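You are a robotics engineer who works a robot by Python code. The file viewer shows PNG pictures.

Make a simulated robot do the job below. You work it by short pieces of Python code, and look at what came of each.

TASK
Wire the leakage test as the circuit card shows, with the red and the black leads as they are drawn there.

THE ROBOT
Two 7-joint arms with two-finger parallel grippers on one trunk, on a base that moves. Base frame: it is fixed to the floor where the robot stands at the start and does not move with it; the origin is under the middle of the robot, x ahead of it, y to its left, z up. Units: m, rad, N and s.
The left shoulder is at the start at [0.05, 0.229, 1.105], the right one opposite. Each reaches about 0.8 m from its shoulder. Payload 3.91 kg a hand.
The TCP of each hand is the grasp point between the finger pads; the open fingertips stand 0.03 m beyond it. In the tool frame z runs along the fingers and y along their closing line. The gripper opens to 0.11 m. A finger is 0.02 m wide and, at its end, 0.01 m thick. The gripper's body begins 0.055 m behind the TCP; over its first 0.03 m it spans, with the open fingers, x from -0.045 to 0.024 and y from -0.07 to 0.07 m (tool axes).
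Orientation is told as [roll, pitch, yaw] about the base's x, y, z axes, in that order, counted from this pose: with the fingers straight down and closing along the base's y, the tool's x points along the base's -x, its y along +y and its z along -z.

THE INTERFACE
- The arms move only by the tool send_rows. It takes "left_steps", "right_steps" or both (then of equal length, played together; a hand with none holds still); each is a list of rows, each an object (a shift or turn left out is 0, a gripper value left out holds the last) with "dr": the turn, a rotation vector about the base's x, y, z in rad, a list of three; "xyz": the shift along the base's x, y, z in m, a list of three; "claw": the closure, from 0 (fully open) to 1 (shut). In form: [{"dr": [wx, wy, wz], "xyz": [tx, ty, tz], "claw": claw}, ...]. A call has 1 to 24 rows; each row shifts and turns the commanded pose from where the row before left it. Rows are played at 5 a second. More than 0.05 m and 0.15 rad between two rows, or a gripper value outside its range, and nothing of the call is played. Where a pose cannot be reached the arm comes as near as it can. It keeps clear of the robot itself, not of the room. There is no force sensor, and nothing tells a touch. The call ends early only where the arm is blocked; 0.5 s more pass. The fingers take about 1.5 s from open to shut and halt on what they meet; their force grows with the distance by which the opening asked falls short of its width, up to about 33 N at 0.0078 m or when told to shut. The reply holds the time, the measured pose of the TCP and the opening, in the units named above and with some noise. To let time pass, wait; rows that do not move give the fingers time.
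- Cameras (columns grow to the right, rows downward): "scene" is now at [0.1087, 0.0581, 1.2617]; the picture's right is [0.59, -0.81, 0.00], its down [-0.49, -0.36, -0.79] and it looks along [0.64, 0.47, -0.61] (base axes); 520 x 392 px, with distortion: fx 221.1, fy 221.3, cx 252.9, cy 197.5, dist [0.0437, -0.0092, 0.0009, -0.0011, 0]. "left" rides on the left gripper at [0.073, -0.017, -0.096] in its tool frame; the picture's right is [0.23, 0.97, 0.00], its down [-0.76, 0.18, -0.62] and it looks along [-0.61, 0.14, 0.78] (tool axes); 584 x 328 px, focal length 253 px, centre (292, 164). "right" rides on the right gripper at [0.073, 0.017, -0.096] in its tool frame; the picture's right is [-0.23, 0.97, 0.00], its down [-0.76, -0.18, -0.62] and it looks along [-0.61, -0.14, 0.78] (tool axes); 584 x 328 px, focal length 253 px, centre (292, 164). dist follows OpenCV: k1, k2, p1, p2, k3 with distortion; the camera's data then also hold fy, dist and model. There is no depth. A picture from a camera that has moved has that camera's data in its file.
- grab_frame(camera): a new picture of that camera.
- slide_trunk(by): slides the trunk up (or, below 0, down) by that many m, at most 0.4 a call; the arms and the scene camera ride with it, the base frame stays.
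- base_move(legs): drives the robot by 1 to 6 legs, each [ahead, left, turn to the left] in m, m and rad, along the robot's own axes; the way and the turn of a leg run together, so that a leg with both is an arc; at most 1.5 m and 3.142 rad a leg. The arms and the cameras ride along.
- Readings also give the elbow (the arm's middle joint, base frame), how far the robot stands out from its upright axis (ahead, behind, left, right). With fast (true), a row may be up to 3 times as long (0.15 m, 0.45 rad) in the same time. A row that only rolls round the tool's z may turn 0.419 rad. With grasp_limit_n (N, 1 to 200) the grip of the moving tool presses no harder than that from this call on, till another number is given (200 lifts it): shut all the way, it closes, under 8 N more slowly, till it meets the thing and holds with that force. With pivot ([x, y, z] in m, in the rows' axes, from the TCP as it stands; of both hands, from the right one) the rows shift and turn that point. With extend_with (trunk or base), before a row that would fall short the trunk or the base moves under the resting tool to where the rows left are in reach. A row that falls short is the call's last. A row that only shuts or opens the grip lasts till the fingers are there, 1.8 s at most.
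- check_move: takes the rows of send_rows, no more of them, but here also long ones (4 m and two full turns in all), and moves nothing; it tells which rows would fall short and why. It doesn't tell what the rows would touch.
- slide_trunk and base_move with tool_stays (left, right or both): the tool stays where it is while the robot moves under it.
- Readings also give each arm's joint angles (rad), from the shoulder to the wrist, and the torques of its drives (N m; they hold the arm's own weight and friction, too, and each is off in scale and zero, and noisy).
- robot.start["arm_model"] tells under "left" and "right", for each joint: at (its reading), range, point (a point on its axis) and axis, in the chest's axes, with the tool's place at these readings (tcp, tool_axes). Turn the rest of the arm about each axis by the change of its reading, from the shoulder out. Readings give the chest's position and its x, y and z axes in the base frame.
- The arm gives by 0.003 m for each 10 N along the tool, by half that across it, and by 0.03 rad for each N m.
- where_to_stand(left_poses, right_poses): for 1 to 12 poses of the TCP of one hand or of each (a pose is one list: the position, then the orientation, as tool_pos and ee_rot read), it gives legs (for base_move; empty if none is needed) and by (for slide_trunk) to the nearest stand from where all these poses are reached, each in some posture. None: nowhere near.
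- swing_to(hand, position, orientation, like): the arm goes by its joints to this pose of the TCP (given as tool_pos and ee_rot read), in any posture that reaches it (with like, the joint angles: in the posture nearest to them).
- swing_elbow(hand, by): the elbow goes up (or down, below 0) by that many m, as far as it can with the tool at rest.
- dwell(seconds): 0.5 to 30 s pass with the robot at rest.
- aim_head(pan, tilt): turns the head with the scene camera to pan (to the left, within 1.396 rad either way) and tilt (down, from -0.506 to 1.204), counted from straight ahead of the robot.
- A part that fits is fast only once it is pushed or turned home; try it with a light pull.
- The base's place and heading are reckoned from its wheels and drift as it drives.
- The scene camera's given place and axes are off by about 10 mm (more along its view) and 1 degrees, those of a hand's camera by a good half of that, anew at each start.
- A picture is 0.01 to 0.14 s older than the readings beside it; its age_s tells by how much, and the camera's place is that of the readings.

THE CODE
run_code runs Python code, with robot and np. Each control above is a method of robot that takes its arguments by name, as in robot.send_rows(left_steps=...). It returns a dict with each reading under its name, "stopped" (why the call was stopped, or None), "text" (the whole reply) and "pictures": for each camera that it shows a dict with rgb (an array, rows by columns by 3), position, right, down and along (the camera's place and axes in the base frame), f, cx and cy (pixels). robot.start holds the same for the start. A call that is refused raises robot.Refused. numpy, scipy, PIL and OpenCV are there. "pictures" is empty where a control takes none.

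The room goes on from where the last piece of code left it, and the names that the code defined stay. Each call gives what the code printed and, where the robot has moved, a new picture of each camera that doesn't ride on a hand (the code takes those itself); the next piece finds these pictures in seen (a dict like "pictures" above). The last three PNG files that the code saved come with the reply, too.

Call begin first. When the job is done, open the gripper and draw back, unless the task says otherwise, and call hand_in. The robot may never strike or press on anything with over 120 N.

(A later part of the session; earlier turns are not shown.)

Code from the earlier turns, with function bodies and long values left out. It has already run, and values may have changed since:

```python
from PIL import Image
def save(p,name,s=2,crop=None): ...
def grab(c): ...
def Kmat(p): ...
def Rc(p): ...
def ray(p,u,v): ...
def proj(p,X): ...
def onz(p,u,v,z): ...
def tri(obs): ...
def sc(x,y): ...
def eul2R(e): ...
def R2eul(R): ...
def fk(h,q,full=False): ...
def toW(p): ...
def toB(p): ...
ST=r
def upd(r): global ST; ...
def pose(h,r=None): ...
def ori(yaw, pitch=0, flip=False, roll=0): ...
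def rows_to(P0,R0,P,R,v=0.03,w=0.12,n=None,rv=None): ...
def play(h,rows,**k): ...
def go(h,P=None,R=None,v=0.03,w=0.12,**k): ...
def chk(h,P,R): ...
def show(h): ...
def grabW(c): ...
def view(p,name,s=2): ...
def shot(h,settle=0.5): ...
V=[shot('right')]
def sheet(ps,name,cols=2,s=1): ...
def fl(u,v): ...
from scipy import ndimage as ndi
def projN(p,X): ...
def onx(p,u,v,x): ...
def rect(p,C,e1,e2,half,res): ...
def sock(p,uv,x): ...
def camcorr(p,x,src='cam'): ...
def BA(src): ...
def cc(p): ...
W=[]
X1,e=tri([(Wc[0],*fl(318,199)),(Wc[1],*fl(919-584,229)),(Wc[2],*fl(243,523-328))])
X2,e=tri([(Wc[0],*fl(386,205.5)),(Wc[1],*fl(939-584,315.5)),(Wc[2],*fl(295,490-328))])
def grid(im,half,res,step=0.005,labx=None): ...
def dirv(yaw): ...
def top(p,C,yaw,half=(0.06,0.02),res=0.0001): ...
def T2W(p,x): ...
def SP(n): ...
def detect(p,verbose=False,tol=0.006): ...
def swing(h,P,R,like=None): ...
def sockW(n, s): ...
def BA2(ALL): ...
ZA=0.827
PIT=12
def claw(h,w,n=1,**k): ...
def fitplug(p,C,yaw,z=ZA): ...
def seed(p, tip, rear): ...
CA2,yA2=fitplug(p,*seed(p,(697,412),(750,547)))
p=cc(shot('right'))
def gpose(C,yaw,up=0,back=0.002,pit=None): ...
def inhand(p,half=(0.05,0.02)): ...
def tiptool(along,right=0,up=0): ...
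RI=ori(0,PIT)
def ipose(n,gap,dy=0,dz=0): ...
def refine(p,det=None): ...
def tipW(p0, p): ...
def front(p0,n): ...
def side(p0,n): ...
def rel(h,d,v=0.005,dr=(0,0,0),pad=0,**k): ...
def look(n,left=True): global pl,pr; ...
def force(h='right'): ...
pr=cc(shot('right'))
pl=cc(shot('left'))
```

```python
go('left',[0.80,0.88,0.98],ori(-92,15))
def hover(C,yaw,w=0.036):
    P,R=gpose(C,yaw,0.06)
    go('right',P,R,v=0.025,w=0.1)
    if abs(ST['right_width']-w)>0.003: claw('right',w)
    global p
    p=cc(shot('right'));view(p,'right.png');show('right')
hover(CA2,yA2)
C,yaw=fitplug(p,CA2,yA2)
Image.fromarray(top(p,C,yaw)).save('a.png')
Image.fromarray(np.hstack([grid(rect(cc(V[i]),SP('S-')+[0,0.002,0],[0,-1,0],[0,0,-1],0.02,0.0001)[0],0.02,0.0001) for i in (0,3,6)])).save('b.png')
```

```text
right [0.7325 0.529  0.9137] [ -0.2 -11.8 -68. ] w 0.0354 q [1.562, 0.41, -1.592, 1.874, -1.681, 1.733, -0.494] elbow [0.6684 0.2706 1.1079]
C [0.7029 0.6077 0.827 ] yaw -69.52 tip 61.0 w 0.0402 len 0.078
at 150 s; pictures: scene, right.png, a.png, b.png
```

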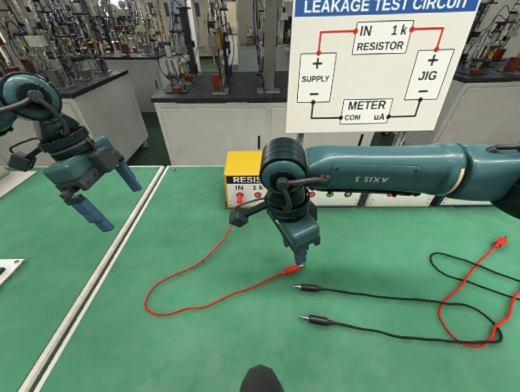

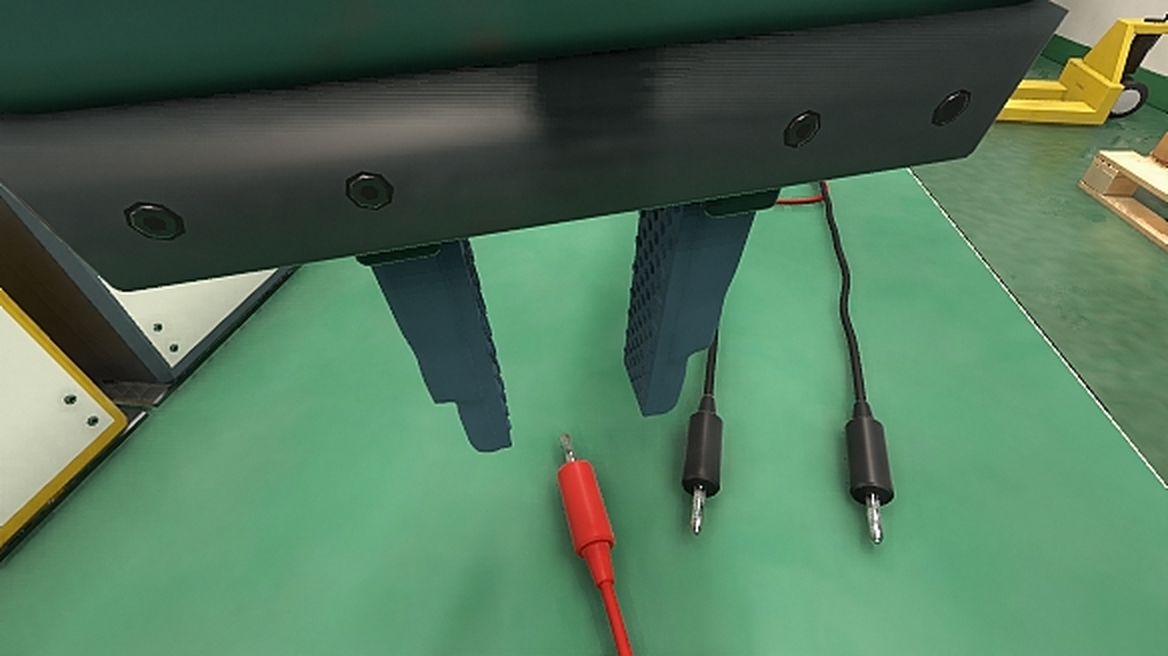

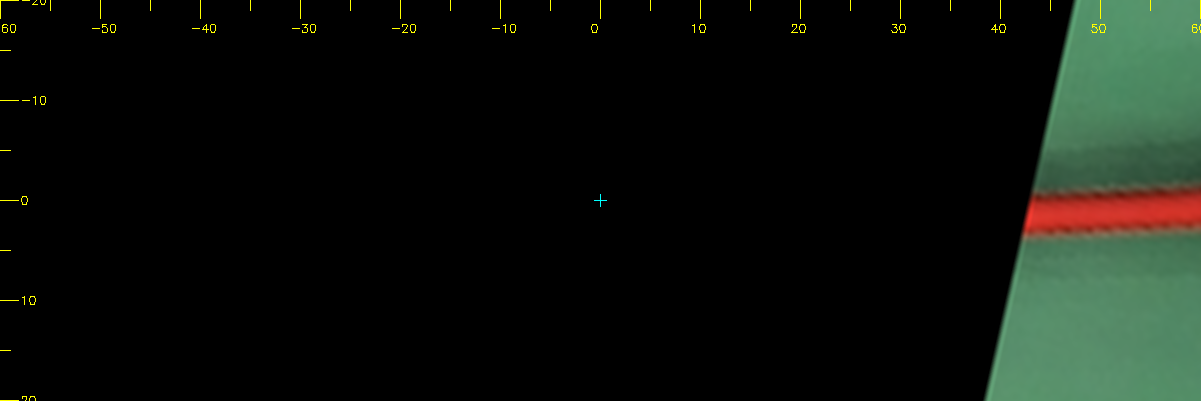

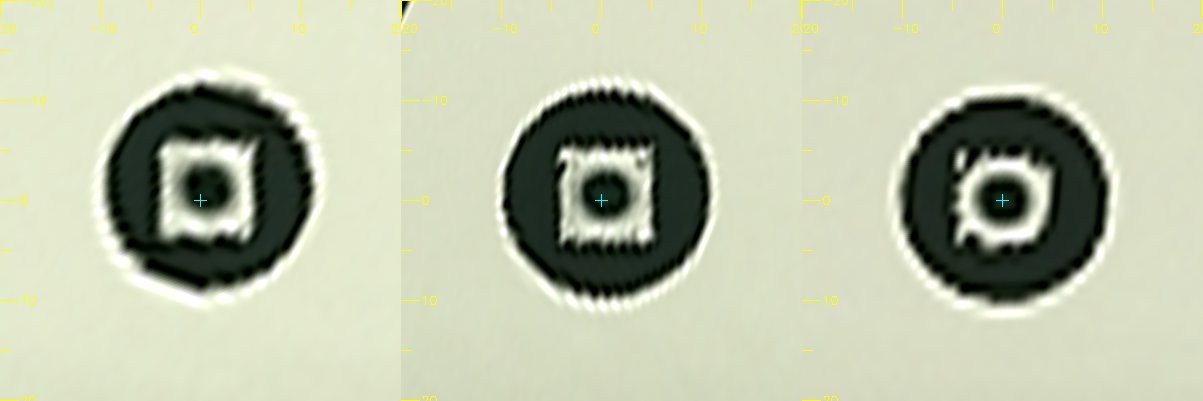

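```python
def fitplug(p,C,yaw,z=ZA):
    C=np.array([C[0],C[1],z])
    for it in range(4):
        im,X=rect(p,C,dirv(yaw),dirv(yaw-90),(0.04,0.013),0.0002)
        f=im.astype(float)+1;g=(f[...,1]-np.maximum(f[...,0],f[...,2]))/f[...,1]
        m=ndi.binary_fill_holes((g<0.06)&(f.sum(2)>6));lb,n=ndi.label(m)
        a=(np.arange(m.shape[1])*0.0002-0.04);b=np.arange(m.shape[0])*0.0002-0.013
        k=lb[65,200]; assert k>0,'seed off plug'
        m=lb==k
        wd=m.sum(0)*0.0002;mid=(m*b[:,None]).sum(0)/np.maximum(m.sum(0),1)
        body=wd>0.9*np.percentile(wd,75);i0,i1=np.where(body)[0][[0,-1]]
        sel=np.zeros_like(body);sel[i0+10:i1-10]=True
        tip=a[np.where(wd>0.001)[0][-1]]
        sel|=(a>tip-0.009)&(a<tip-0.003)&(wd<0.006)
        k,c=np.polyfit(a[sel],mid[sel],1);a0=(a[i0]+a[i1])/2
        C=C+dirv(yaw)*a0+dirv(yaw-90)*(k*a0+c);yaw-=np.degrees(np.arctan(k))
    print('C',C,'yaw',round(yaw,2),'tip',round((tip-a0)*1000,1),'w',round(np.median(wd[body]),4),'len',round(a[i1]-a[i0],4))
    assert 0.012<np.median(wd[body])<0.018 and 0.027<a[i1]-a[i0]<0.039
    return C,yaw
C,yaw=fitplug(p,CA2,yA2)
def down(C,yaw):
    global p
    go('right',*gpose(C,yaw,0.02),v=0.015)
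    p=cc(shot('right'));C,yaw=fitplug(p,C,yaw)
    go('right',*gpose(C,yaw,0.0),v=0.007)
    p=cc(shot('right'));print('err',(pose('right')[0]-gpose(C,yaw)[0])*1000)
    view(p,'right.png');Image.fromarray(top(p,C,yaw,(0.06,0.03))).save('a.png')
    return C,yaw
C,yaw=down(C,yaw)
```

```text
C [0.7354 0.5218 0.827 ] yaw -67.68 tip 24.0 w 0.015 len 0.0336
C [0.736  0.5211 0.827 ] yaw -67.83 tip 27.2 w 0.0148 len 0.0348
err [-0.7119 -0.9644  0.2682]
at 153 s; pictures: scene, right.png, a.png
```

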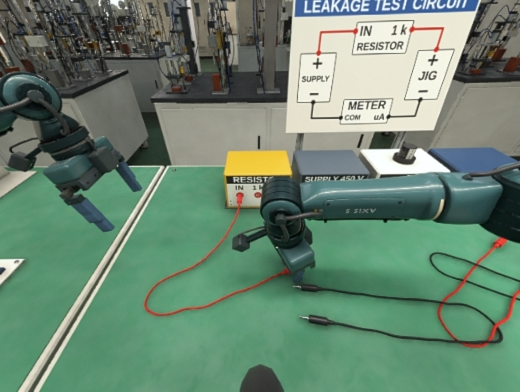

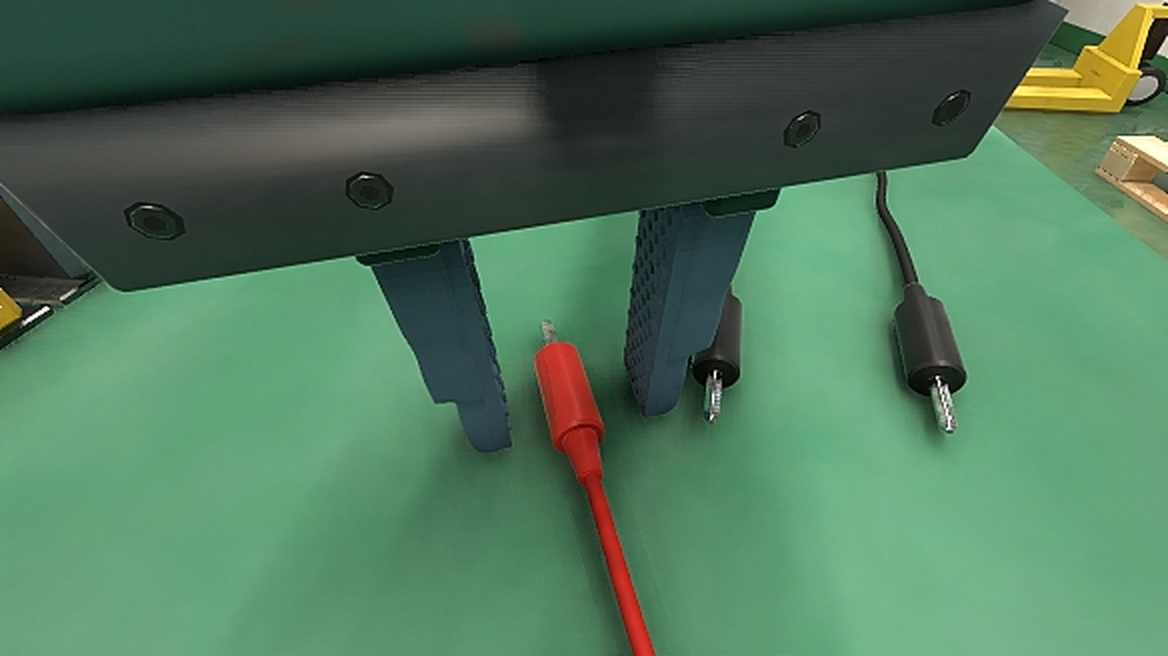

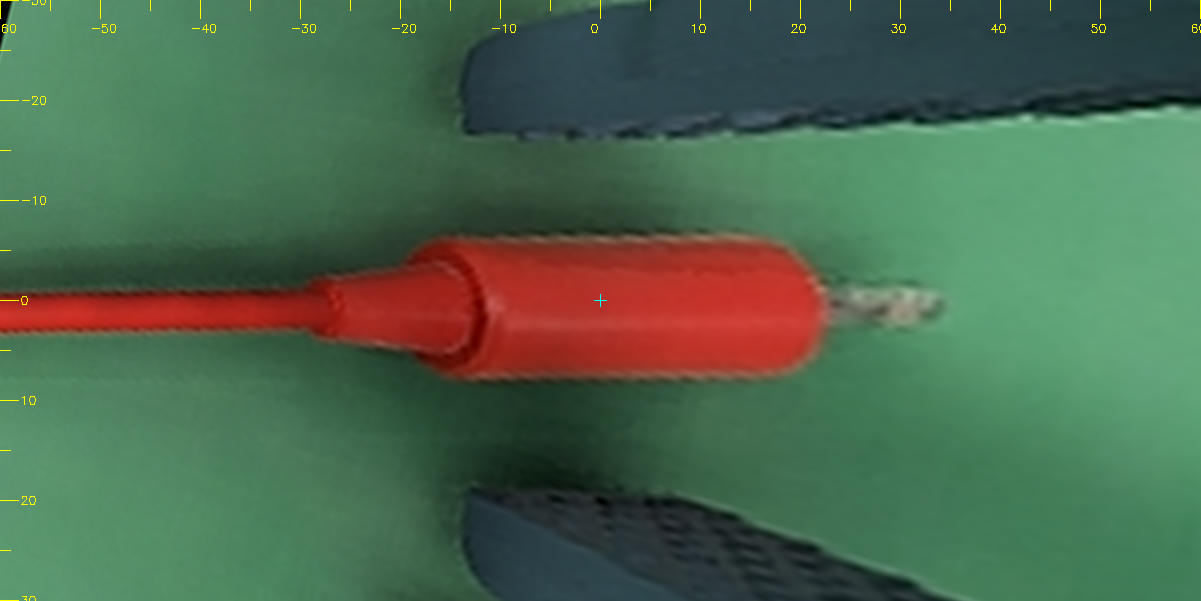

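```python
def grip():
    claw('right',0.018);claw('right',0.0)
    pg=cc(shot('right'))
    rel('right',[0,0,0.05],v=0.012)
    pl=cc(shot('right'));show('right')
    view(pl,'right.png');Image.fromarray(np.vstack([inhand(pg),inhand(pl)])).save('a.png')
grip()
```

```text
right [0.7311 0.5275 0.903 ] [  0.1 -11.7 -67.6] w 0.0124 q [1.545, 0.415, -1.604, 1.883, -1.707, 1.717, -0.497] elbow [0.6647 0.2703 1.1023]
at 157 s; pictures: scene, right.png, a.png
```

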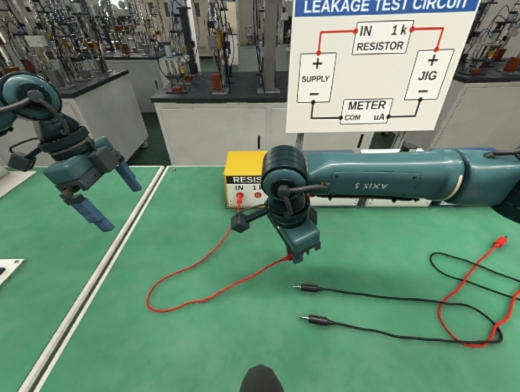

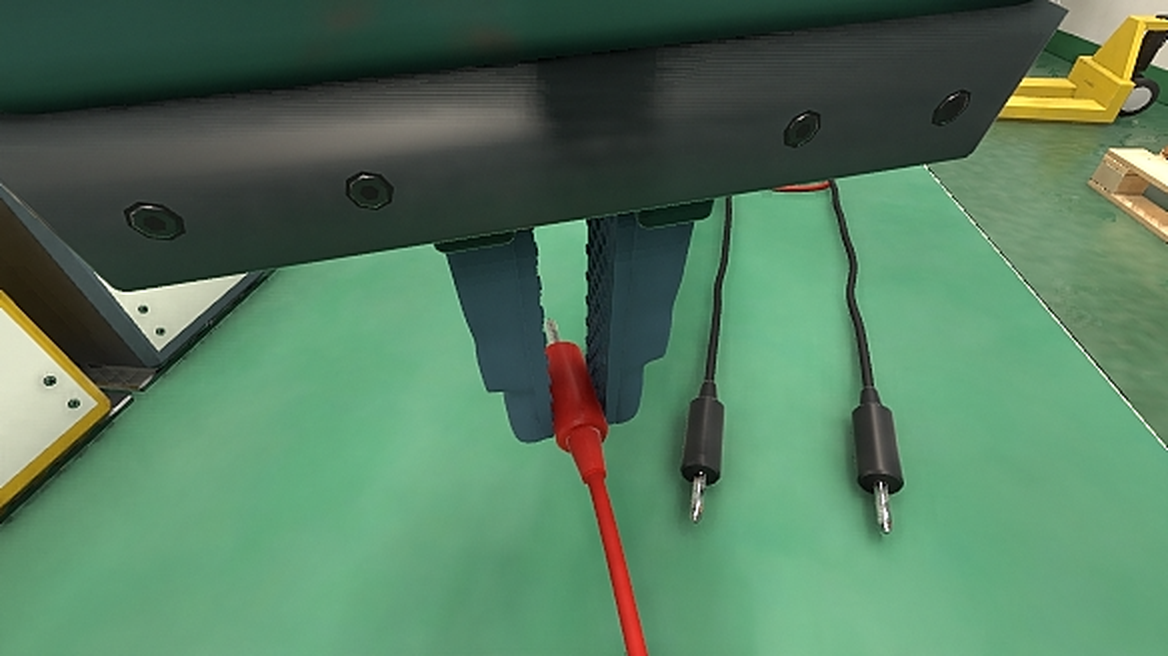

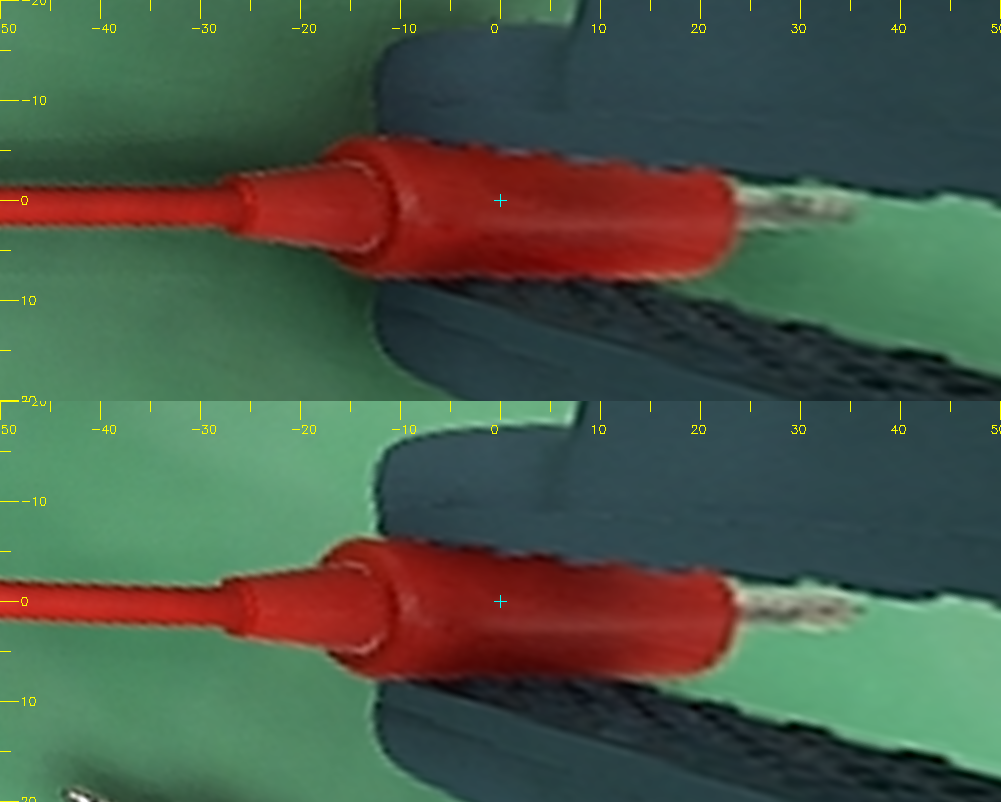

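```python
TIP=tiptool(0.0354,0.0008)
def approach(n):
    go('right',ipose(n,0.05,0,0.005),RI,v=0.02,w=0.08)
    go('right',ipose(n,0.014),RI,v=0.01)
    d=look(n,False)
    for it in range(4):
        rel('right',np.array([-0.003,0,0.0003])-d,v=0.003,pad=1)
        d=look(n,False)
        if abs(d[1])<0.0005 and abs(d[2]-0.0003)<0.0005: break
    view(pr,'right.png');show('right');print(force())
    return d
d=approach('S+')
```

```text
S+ ['1k', '10k', 'S-', 'J+'] tip-socket mm [-14.36     0.5575  -0.4157]
S+ ['10k', 'S-', 'J+'] tip-socket mm [-1.7965  0.0872  0.5172]
right [0.8953 0.4444 0.901 ] [ -0.5 -12.    0.2] w 0.0124 q [1.552, 0.55, -1.611, 1.424, -1.747, 1.393, -2.248] elbow [0.6486 0.2264 1.1019]
1.4
at 164 s; pictures: scene, a.png, right.png
```

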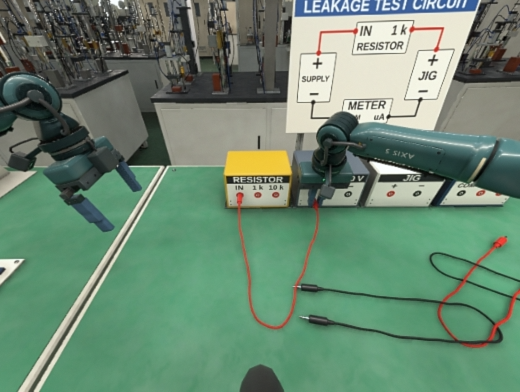

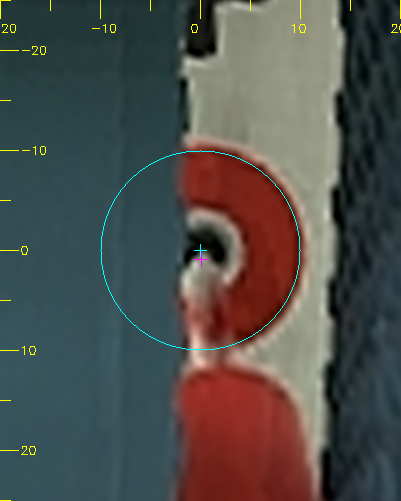

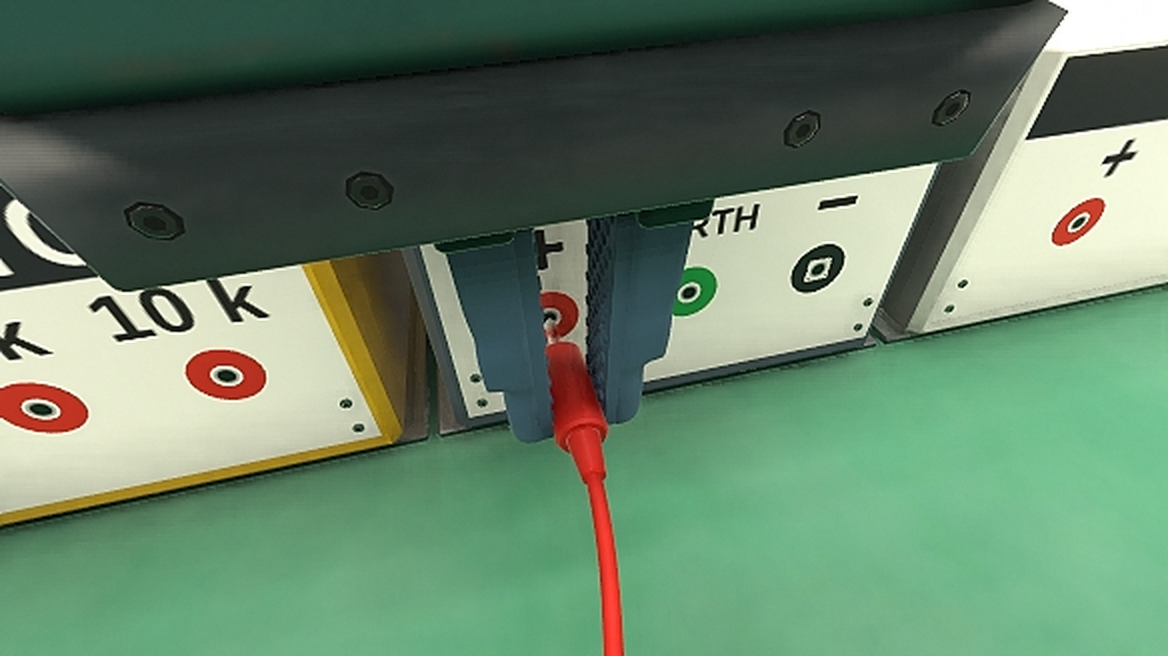

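```python
def insert(n,d):
    ims=[]
    def lk():
        d=look(n,False);ims.append(np.array(Image.open('a.png')));print('   F',force());return d
    rel('right',[0.006-d[0],0,0],v=0.002);d=lk()
    if d[0]<0.003: print('NOT ENTERED');return d
    rel('right',[0.013-d[0],-d[1]*0.6,-(d[2]-0.0003)*0.6],v=0.002);d=lk()
    if d[0]<0.009: print('STUCK');return d
    rel('right',[0.0205-d[0],-d[1]*0.6,-(d[2]-0.0003)*0.6],v=0.002);d=lk()
    for i in range(4):
        if force()>21: break
        rel('right',[0.002,0,0],v=0.001);d=lk()
    Image.fromarray(np.hstack([ims[0],ims[1],ims[-1]])).save('a.png');Image.fromarray(inhand(pr)).save('b.png')
    return d
d=insert('S+',d)
```

```text
S+ ['10k', 'S-', 'J+'] tip-socket mm [ 5.0807 -0.0114  0.5265]
   F 3.6
S+ ['10k', 'SE', 'S-', 'J+'] tip-socket mm [11.7686 -0.0599  0.5661]
   F 6.4
S+ ['10k', 'SE', 'S-', 'J+'] tip-socket mm [17.9883 -0.088   0.4472]
   F 13.8
S+ ['10k', 'SE', 'S-', 'J+'] tip-socket mm [18.0172 -0.0606  0.4049]
   F 16.8
S+ ['10k', 'SE', 'S-', 'J+'] tip-socket mm [18.0224 -0.08    0.3636]
   F 21.6
at 170 s; pictures: scene, a.png, b.png
```

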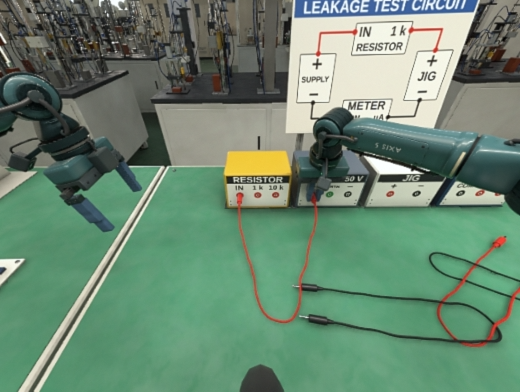

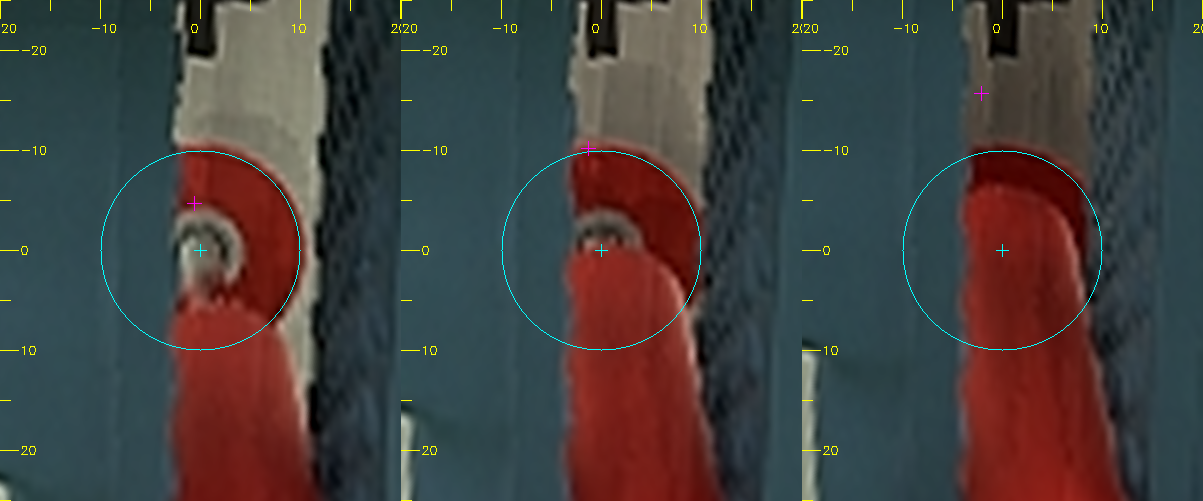

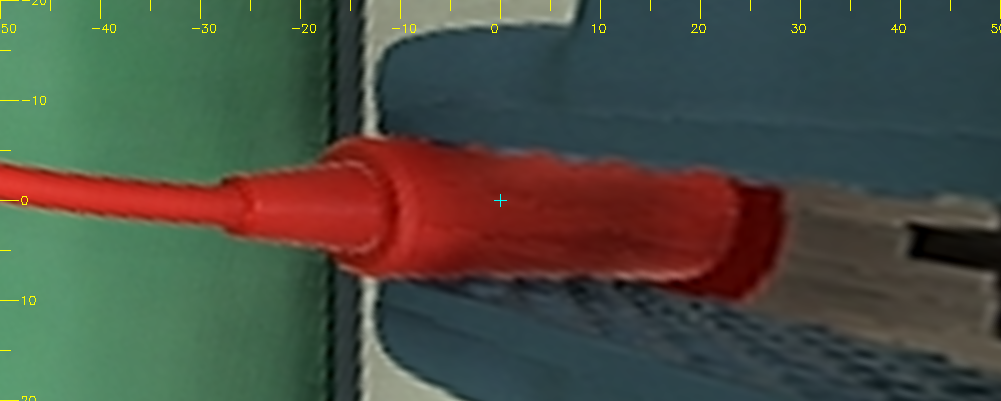

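```python
def release():
    rel('right',[-max(0,force()-7)/2700,0,0],v=0.002)
    claw('right',0.032)
    rel('right',[-0.012,0,0.02],v=0.006);rel('right',[-0.04,0,0.035],v=0.015)
    p=cc(shot('right'));view(p,'b.png');return p
release()
CB1,yB1=fitplug(cc(W[2]),X1-0.033*dirv(-58),-58)
CB2,yB2=fitplug(cc(W[2]),X2-0.033*dirv(-48),-48)
print(chk('right',*gpose(CB1,yB1,0.06)))
go('right',[0.80,0.25,0.96],ori(-30,PIT))
hover(CB1,yB1)
C,yaw=fitplug(p,CB1-[0,0.002,0],yB1)
Image.fromarray(top(p,C,yaw)).save('a.png')
```

```text
C [0.8125 0.0212 0.827 ] yaw -58.39 tip 28.7 w 0.0156 len 0.0322
C [ 0.7552 -0.0071  0.827 ] yaw -57.13 tip 26.7 w 0.018 len 0.0306
Traceback (most recent call last):
  File "code42", line 9, in <module>
    CB2,yB2=fitplug(cc(W[2]),X2-0.033*dirv(-48),-48)
            ~~~~~~~^^^^^^^^^^^^^^^^^^^^^^^^^^^^^^^^^
  File "code38", line 19, in fitplug
    assert 0.012<np.median(wd[body])<0.018 and 0.027<a[i1]-a[i0]<0.039
           ^^^^^^^^^^^^^^^^^^^^^^^^^^^^^^^^^^^^^^^^^^^^^^^^^^^^^^^^^^^
AssertionError
at 175 s; pictures: scene, b.png
```

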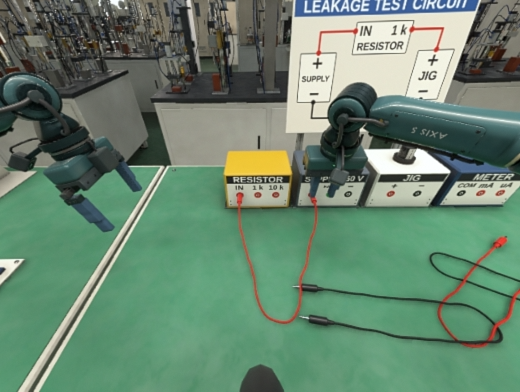

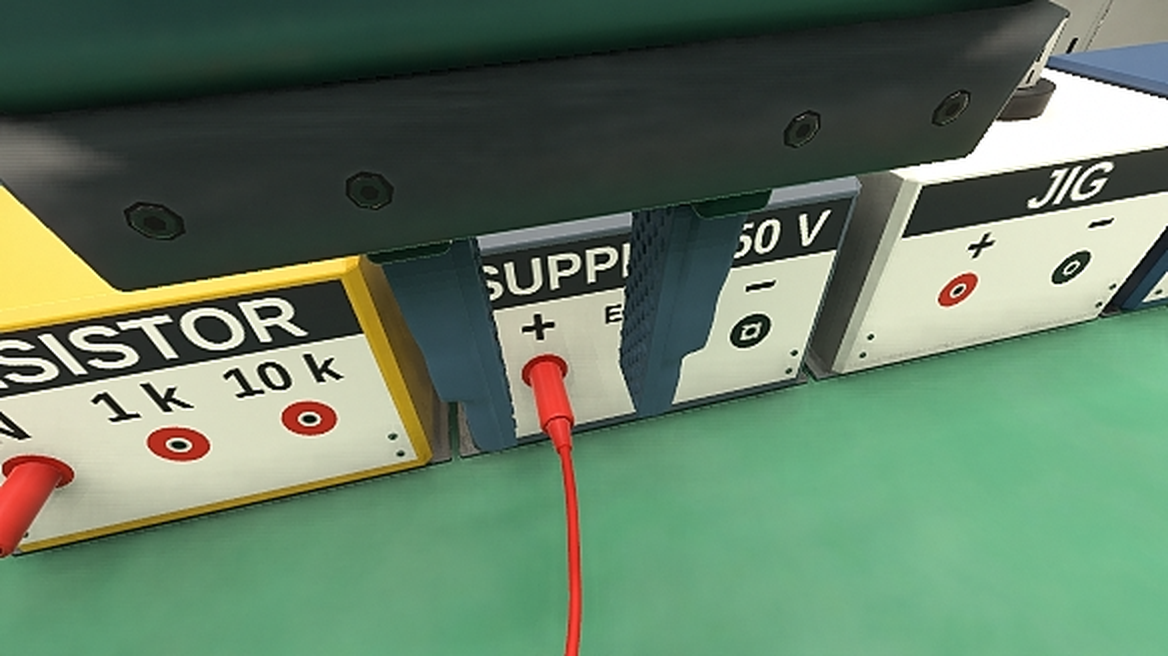

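```python
CB2,yB2=np.array([0.7552,-0.0071,ZA]),-57.1
print(chk('right',*gpose(CB1,yB1,0.06)))
go('right',[0.80,0.25,0.96],ori(-30,PIT))
hover(CB1,yB1)
C,yaw=fitplug(p,CB1-[0,0.002,0],yB1)
C,yaw=down(C,yaw)
```

```text
every row is in reach
right [0.8058 0.0286 0.909 ] [ -0.6 -12.  -58.2] w 0.0366 q [1.541, 1.265, -1.585, 1.265, -1.754, 1.428, -2.105] elbow [0.4876 0.0855 1.1096]
C [0.8122 0.0185 0.827 ] yaw -58.62 tip 26.6 w 0.015 len 0.0336
C [0.8131 0.0183 0.827 ] yaw -58.75 tip 28.8 w 0.015 len 0.0344
err [-1.204  -1.5379 -0.0318]
at 183 s; pictures: scene, right.png, a.png
```

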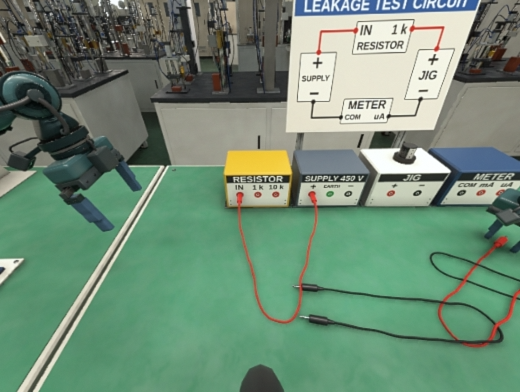

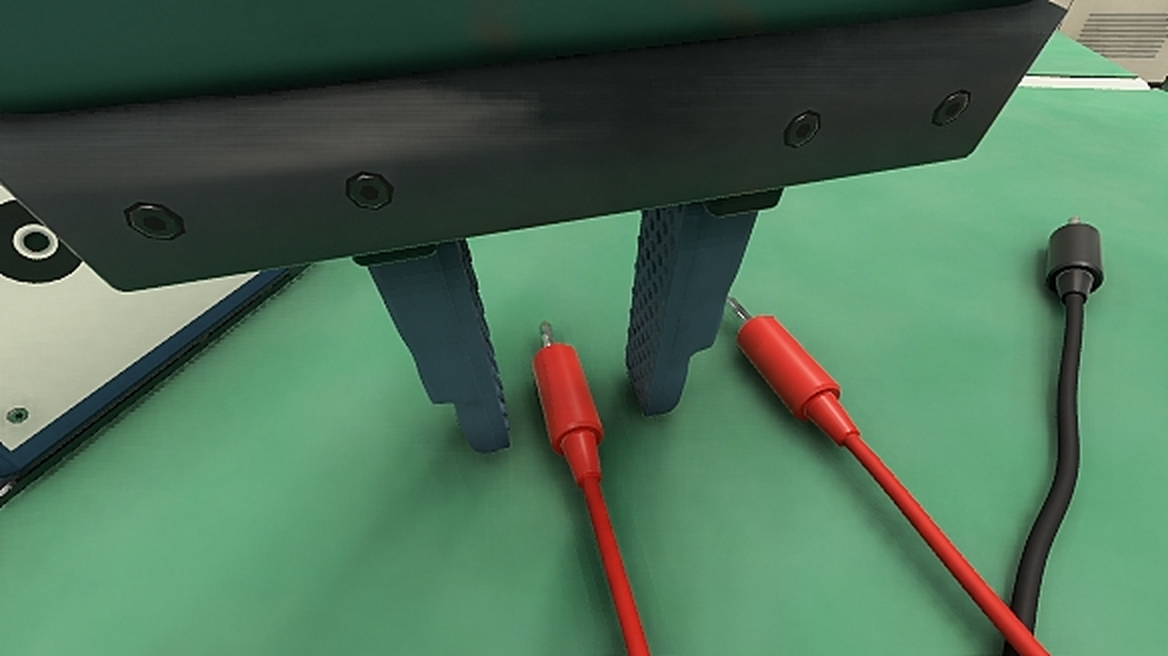

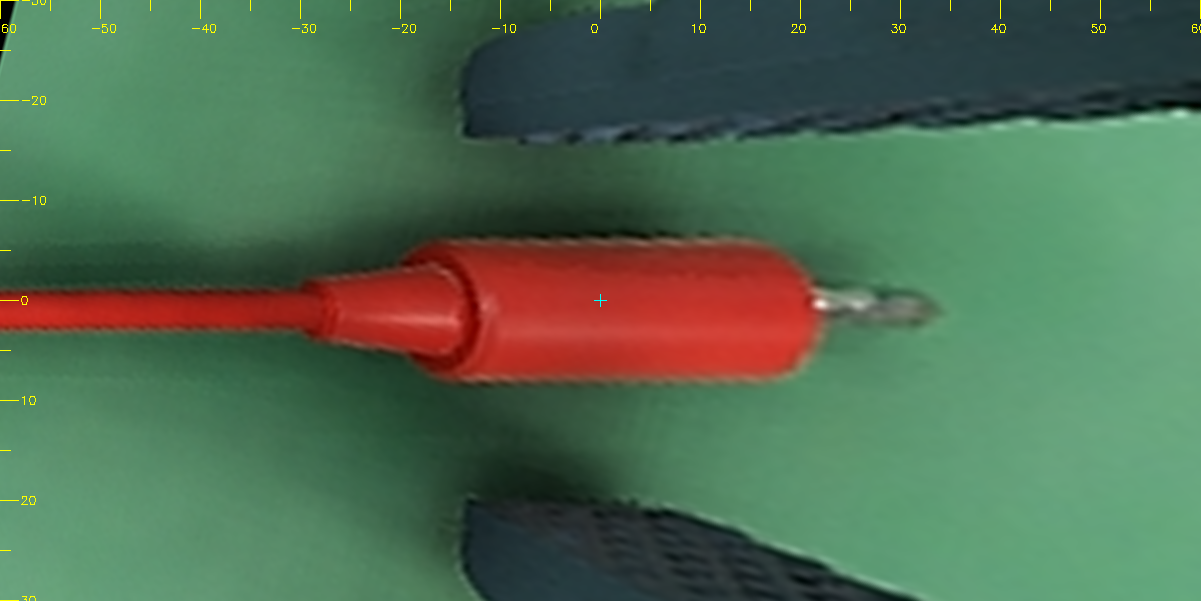

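```python
grip()
upd(robot.aim_head(pan=-0.35,tilt=0.72))
go('right',[0.84,0.15,0.94],ori(-20,PIT),v=0.02,w=0.08)
go('right',[0.85,0.38,0.95],ori(10,PIT),v=0.02,w=0.08)
p=cc(shot('right'));view(p,'right.png')
```

```text
right [0.8064 0.0234 0.9043] [  0.  -12.1 -58.8] w 0.0123 q [1.501, 1.265, -1.536, 1.244, -1.758, 1.422, -2.117] elbow [0.4861 0.082  1.1016]
at 194 s; pictures: scene, a.png, right.png
```

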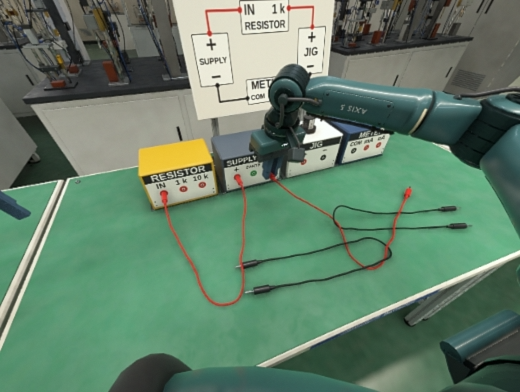

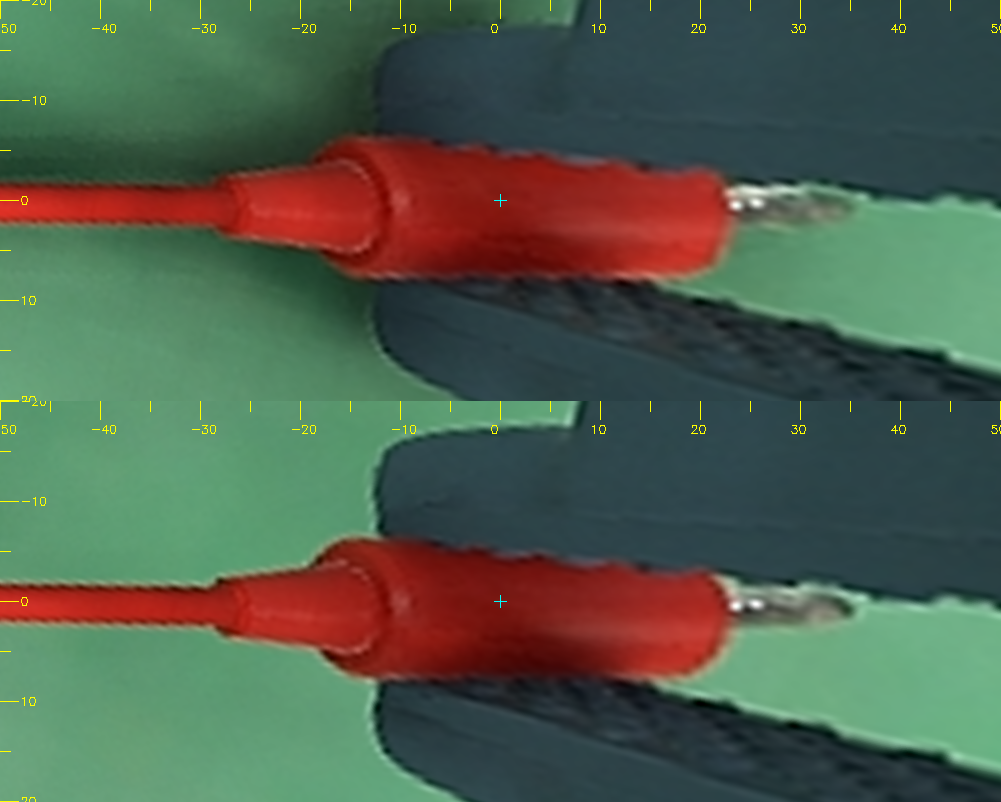

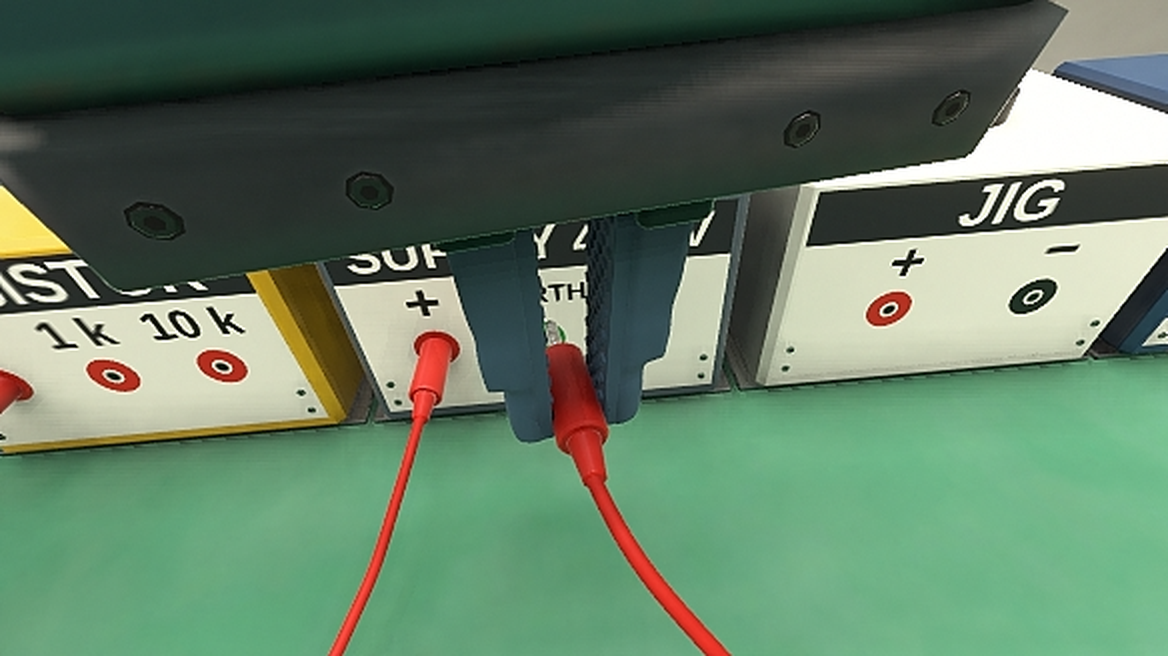

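```python
TIP=tiptool(0.0348,0.0007)
go('right',[0.84,0.595,0.945],ori(0,PIT),v=0.015,w=0.08)
d=approach('1k')
```

```text
1k ['SE', 'S-'] tip-socket mm [-13.5532  -1.7043   1.6213]
1k ['SE'] tip-socket mm [-4.0516 -0.2827  1.2557]
1k ['SE'] tip-socket mm [-2.6561  0.6755 -0.5873]
1k ['SE'] tip-socket mm [-2.8353 -0.1248  0.3304]
right [0.8956 0.5952 0.8997] [ -0.5 -11.8   0.1] w 0.0123 q [1.501, 0.141, -1.531, 1.164, -1.826, 1.471, -2.11] elbow [0.6836 0.3484 1.0873]
1.3
at 204 s; pictures: scene, a.png, right.png
```

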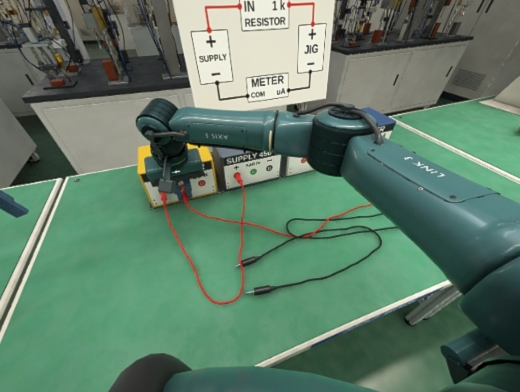

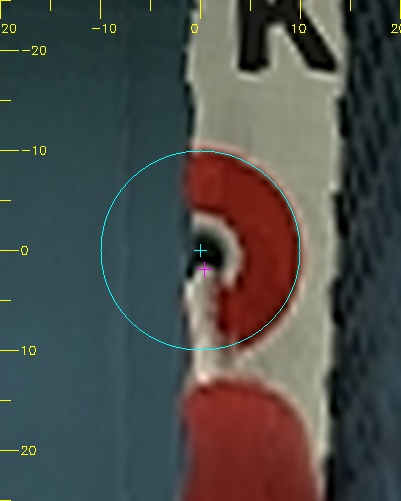

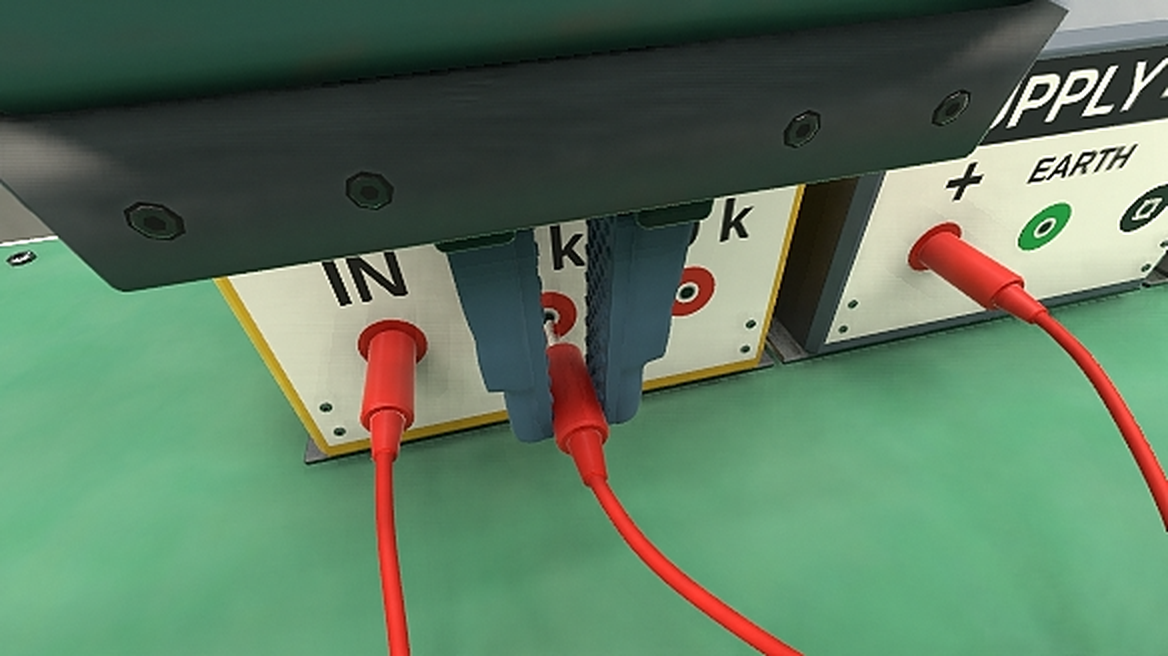

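```python
rel('right',[0,0,-0.0004],pad=1)
d=insert('1k',d)
```

```text
1k ['10k', 'SE'] tip-socket mm [4.2308 0.825  0.9527]
   F 3.1
1k ['10k', 'SE'] tip-socket mm [12.3641  0.0453  0.4323]
   F 7.8
1k ['10k', 'SE'] tip-socket mm [17.912   0.1403  0.4799]
   F 13.2
1k ['10k', 'SE'] tip-socket mm [17.8904  0.1747  0.4983]
   F 19.1
1k ['10k', 'SE'] tip-socket mm [18.0178  0.1474  0.3419]
   F 21.5
at 212 s; pictures: scene, a.png, b.png
```

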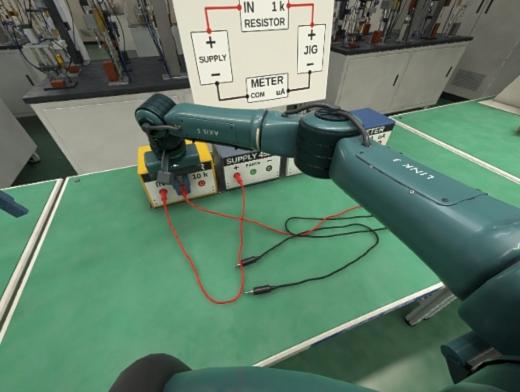

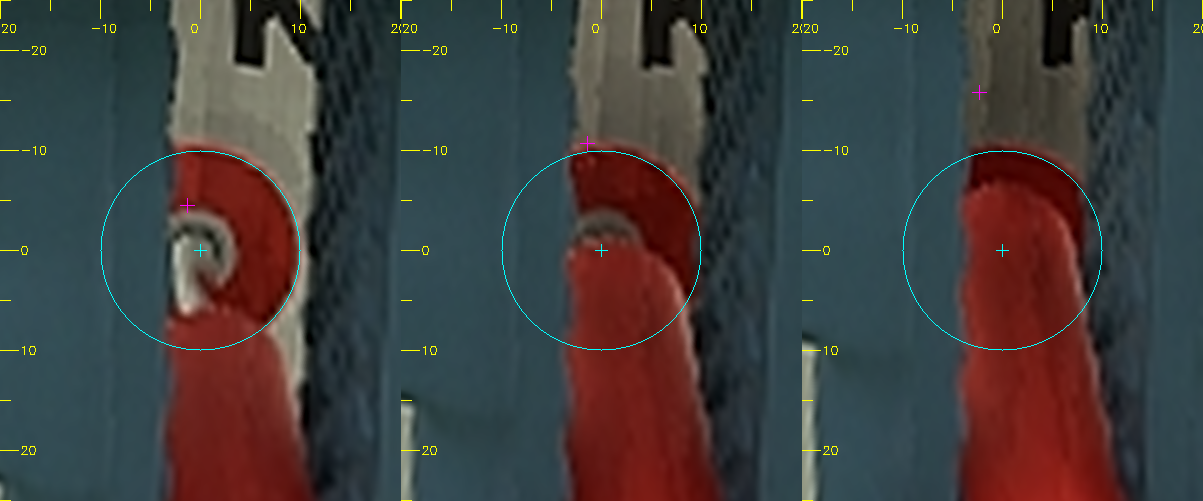

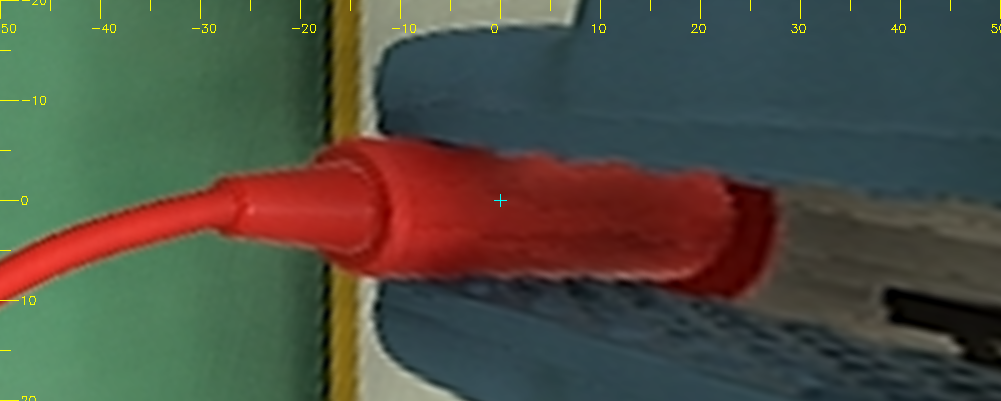

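```python
release()
go('right',[0.80,0.25,0.98],ori(-30,PIT))
go('right',[0.755,0.04,0.95],ori(-60,PIT))
p=cc(shot('right'));view(p,'right.png')
S=grabW('scene');save(S,'a.png',3,(120,140,520,330))
```

```text
at 222 s; pictures: scene, b.png, right.png, a.png
```

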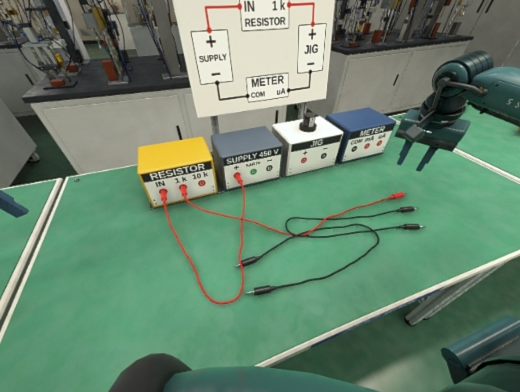

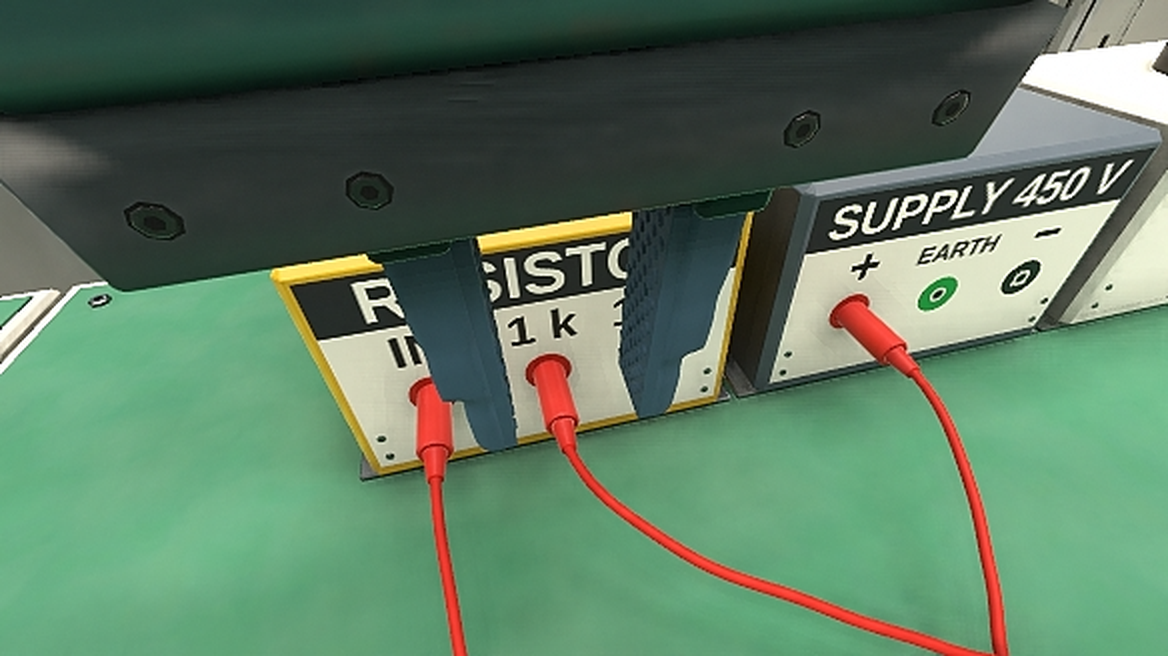

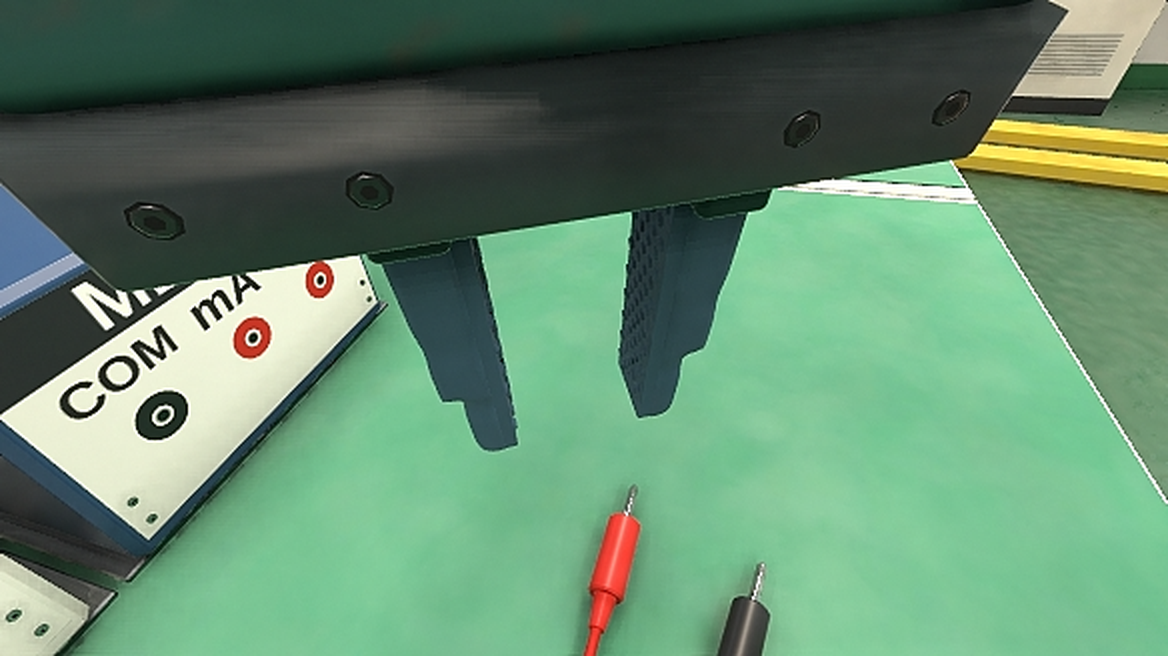

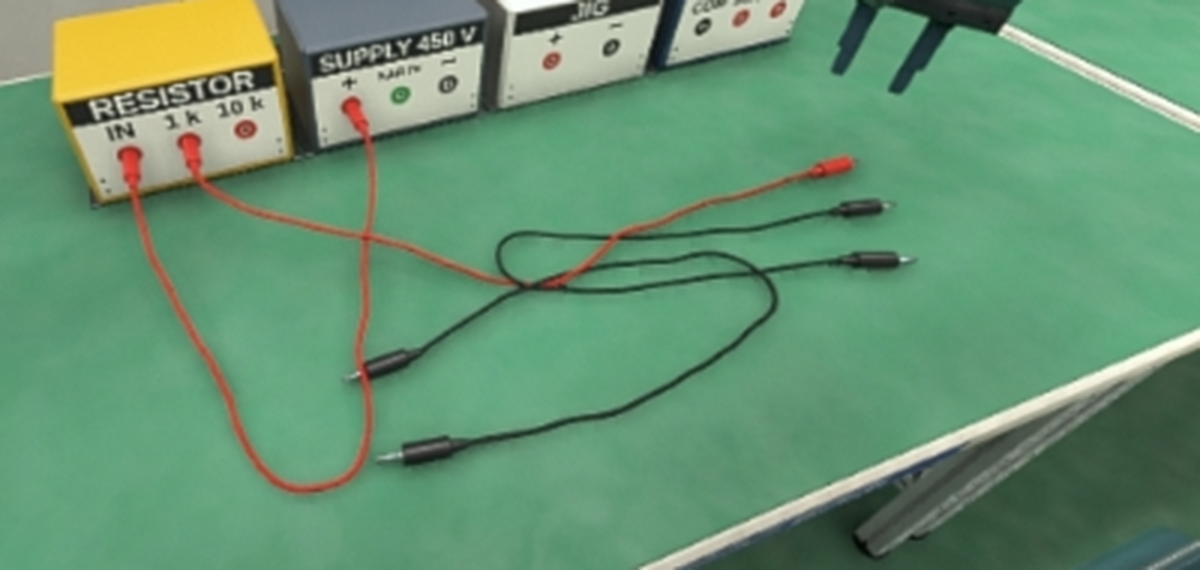

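```python
C,yaw=seed(p,(634,486),(598,630));print(C,yaw)
hover(C,yaw)
C,yaw=fitplug(p,C,yaw)
C,yaw=down(C,yaw)
```

```text
[0.7495 0.0333 0.827 ] -90.40586036336543
right [0.7492 0.0403 0.9127] [ -0.2 -12.2 -90.4] w 0.0363 q [1.401, 1.393, -1.4, 1.492, -1.813, 1.597, -1.47] elbow [0.4504 0.0733 1.0973]
C [0.7497 0.0312 0.827 ] yaw -91.52 tip 26.0 w 0.0148 len 0.0332
C [0.7487 0.0292 0.827 ] yaw -91.53 tip 30.2 w 0.015 len 0.0348
err [-0.6817 -1.635  -0.6318]
at 227 s; pictures: scene, right.png, a.png
```

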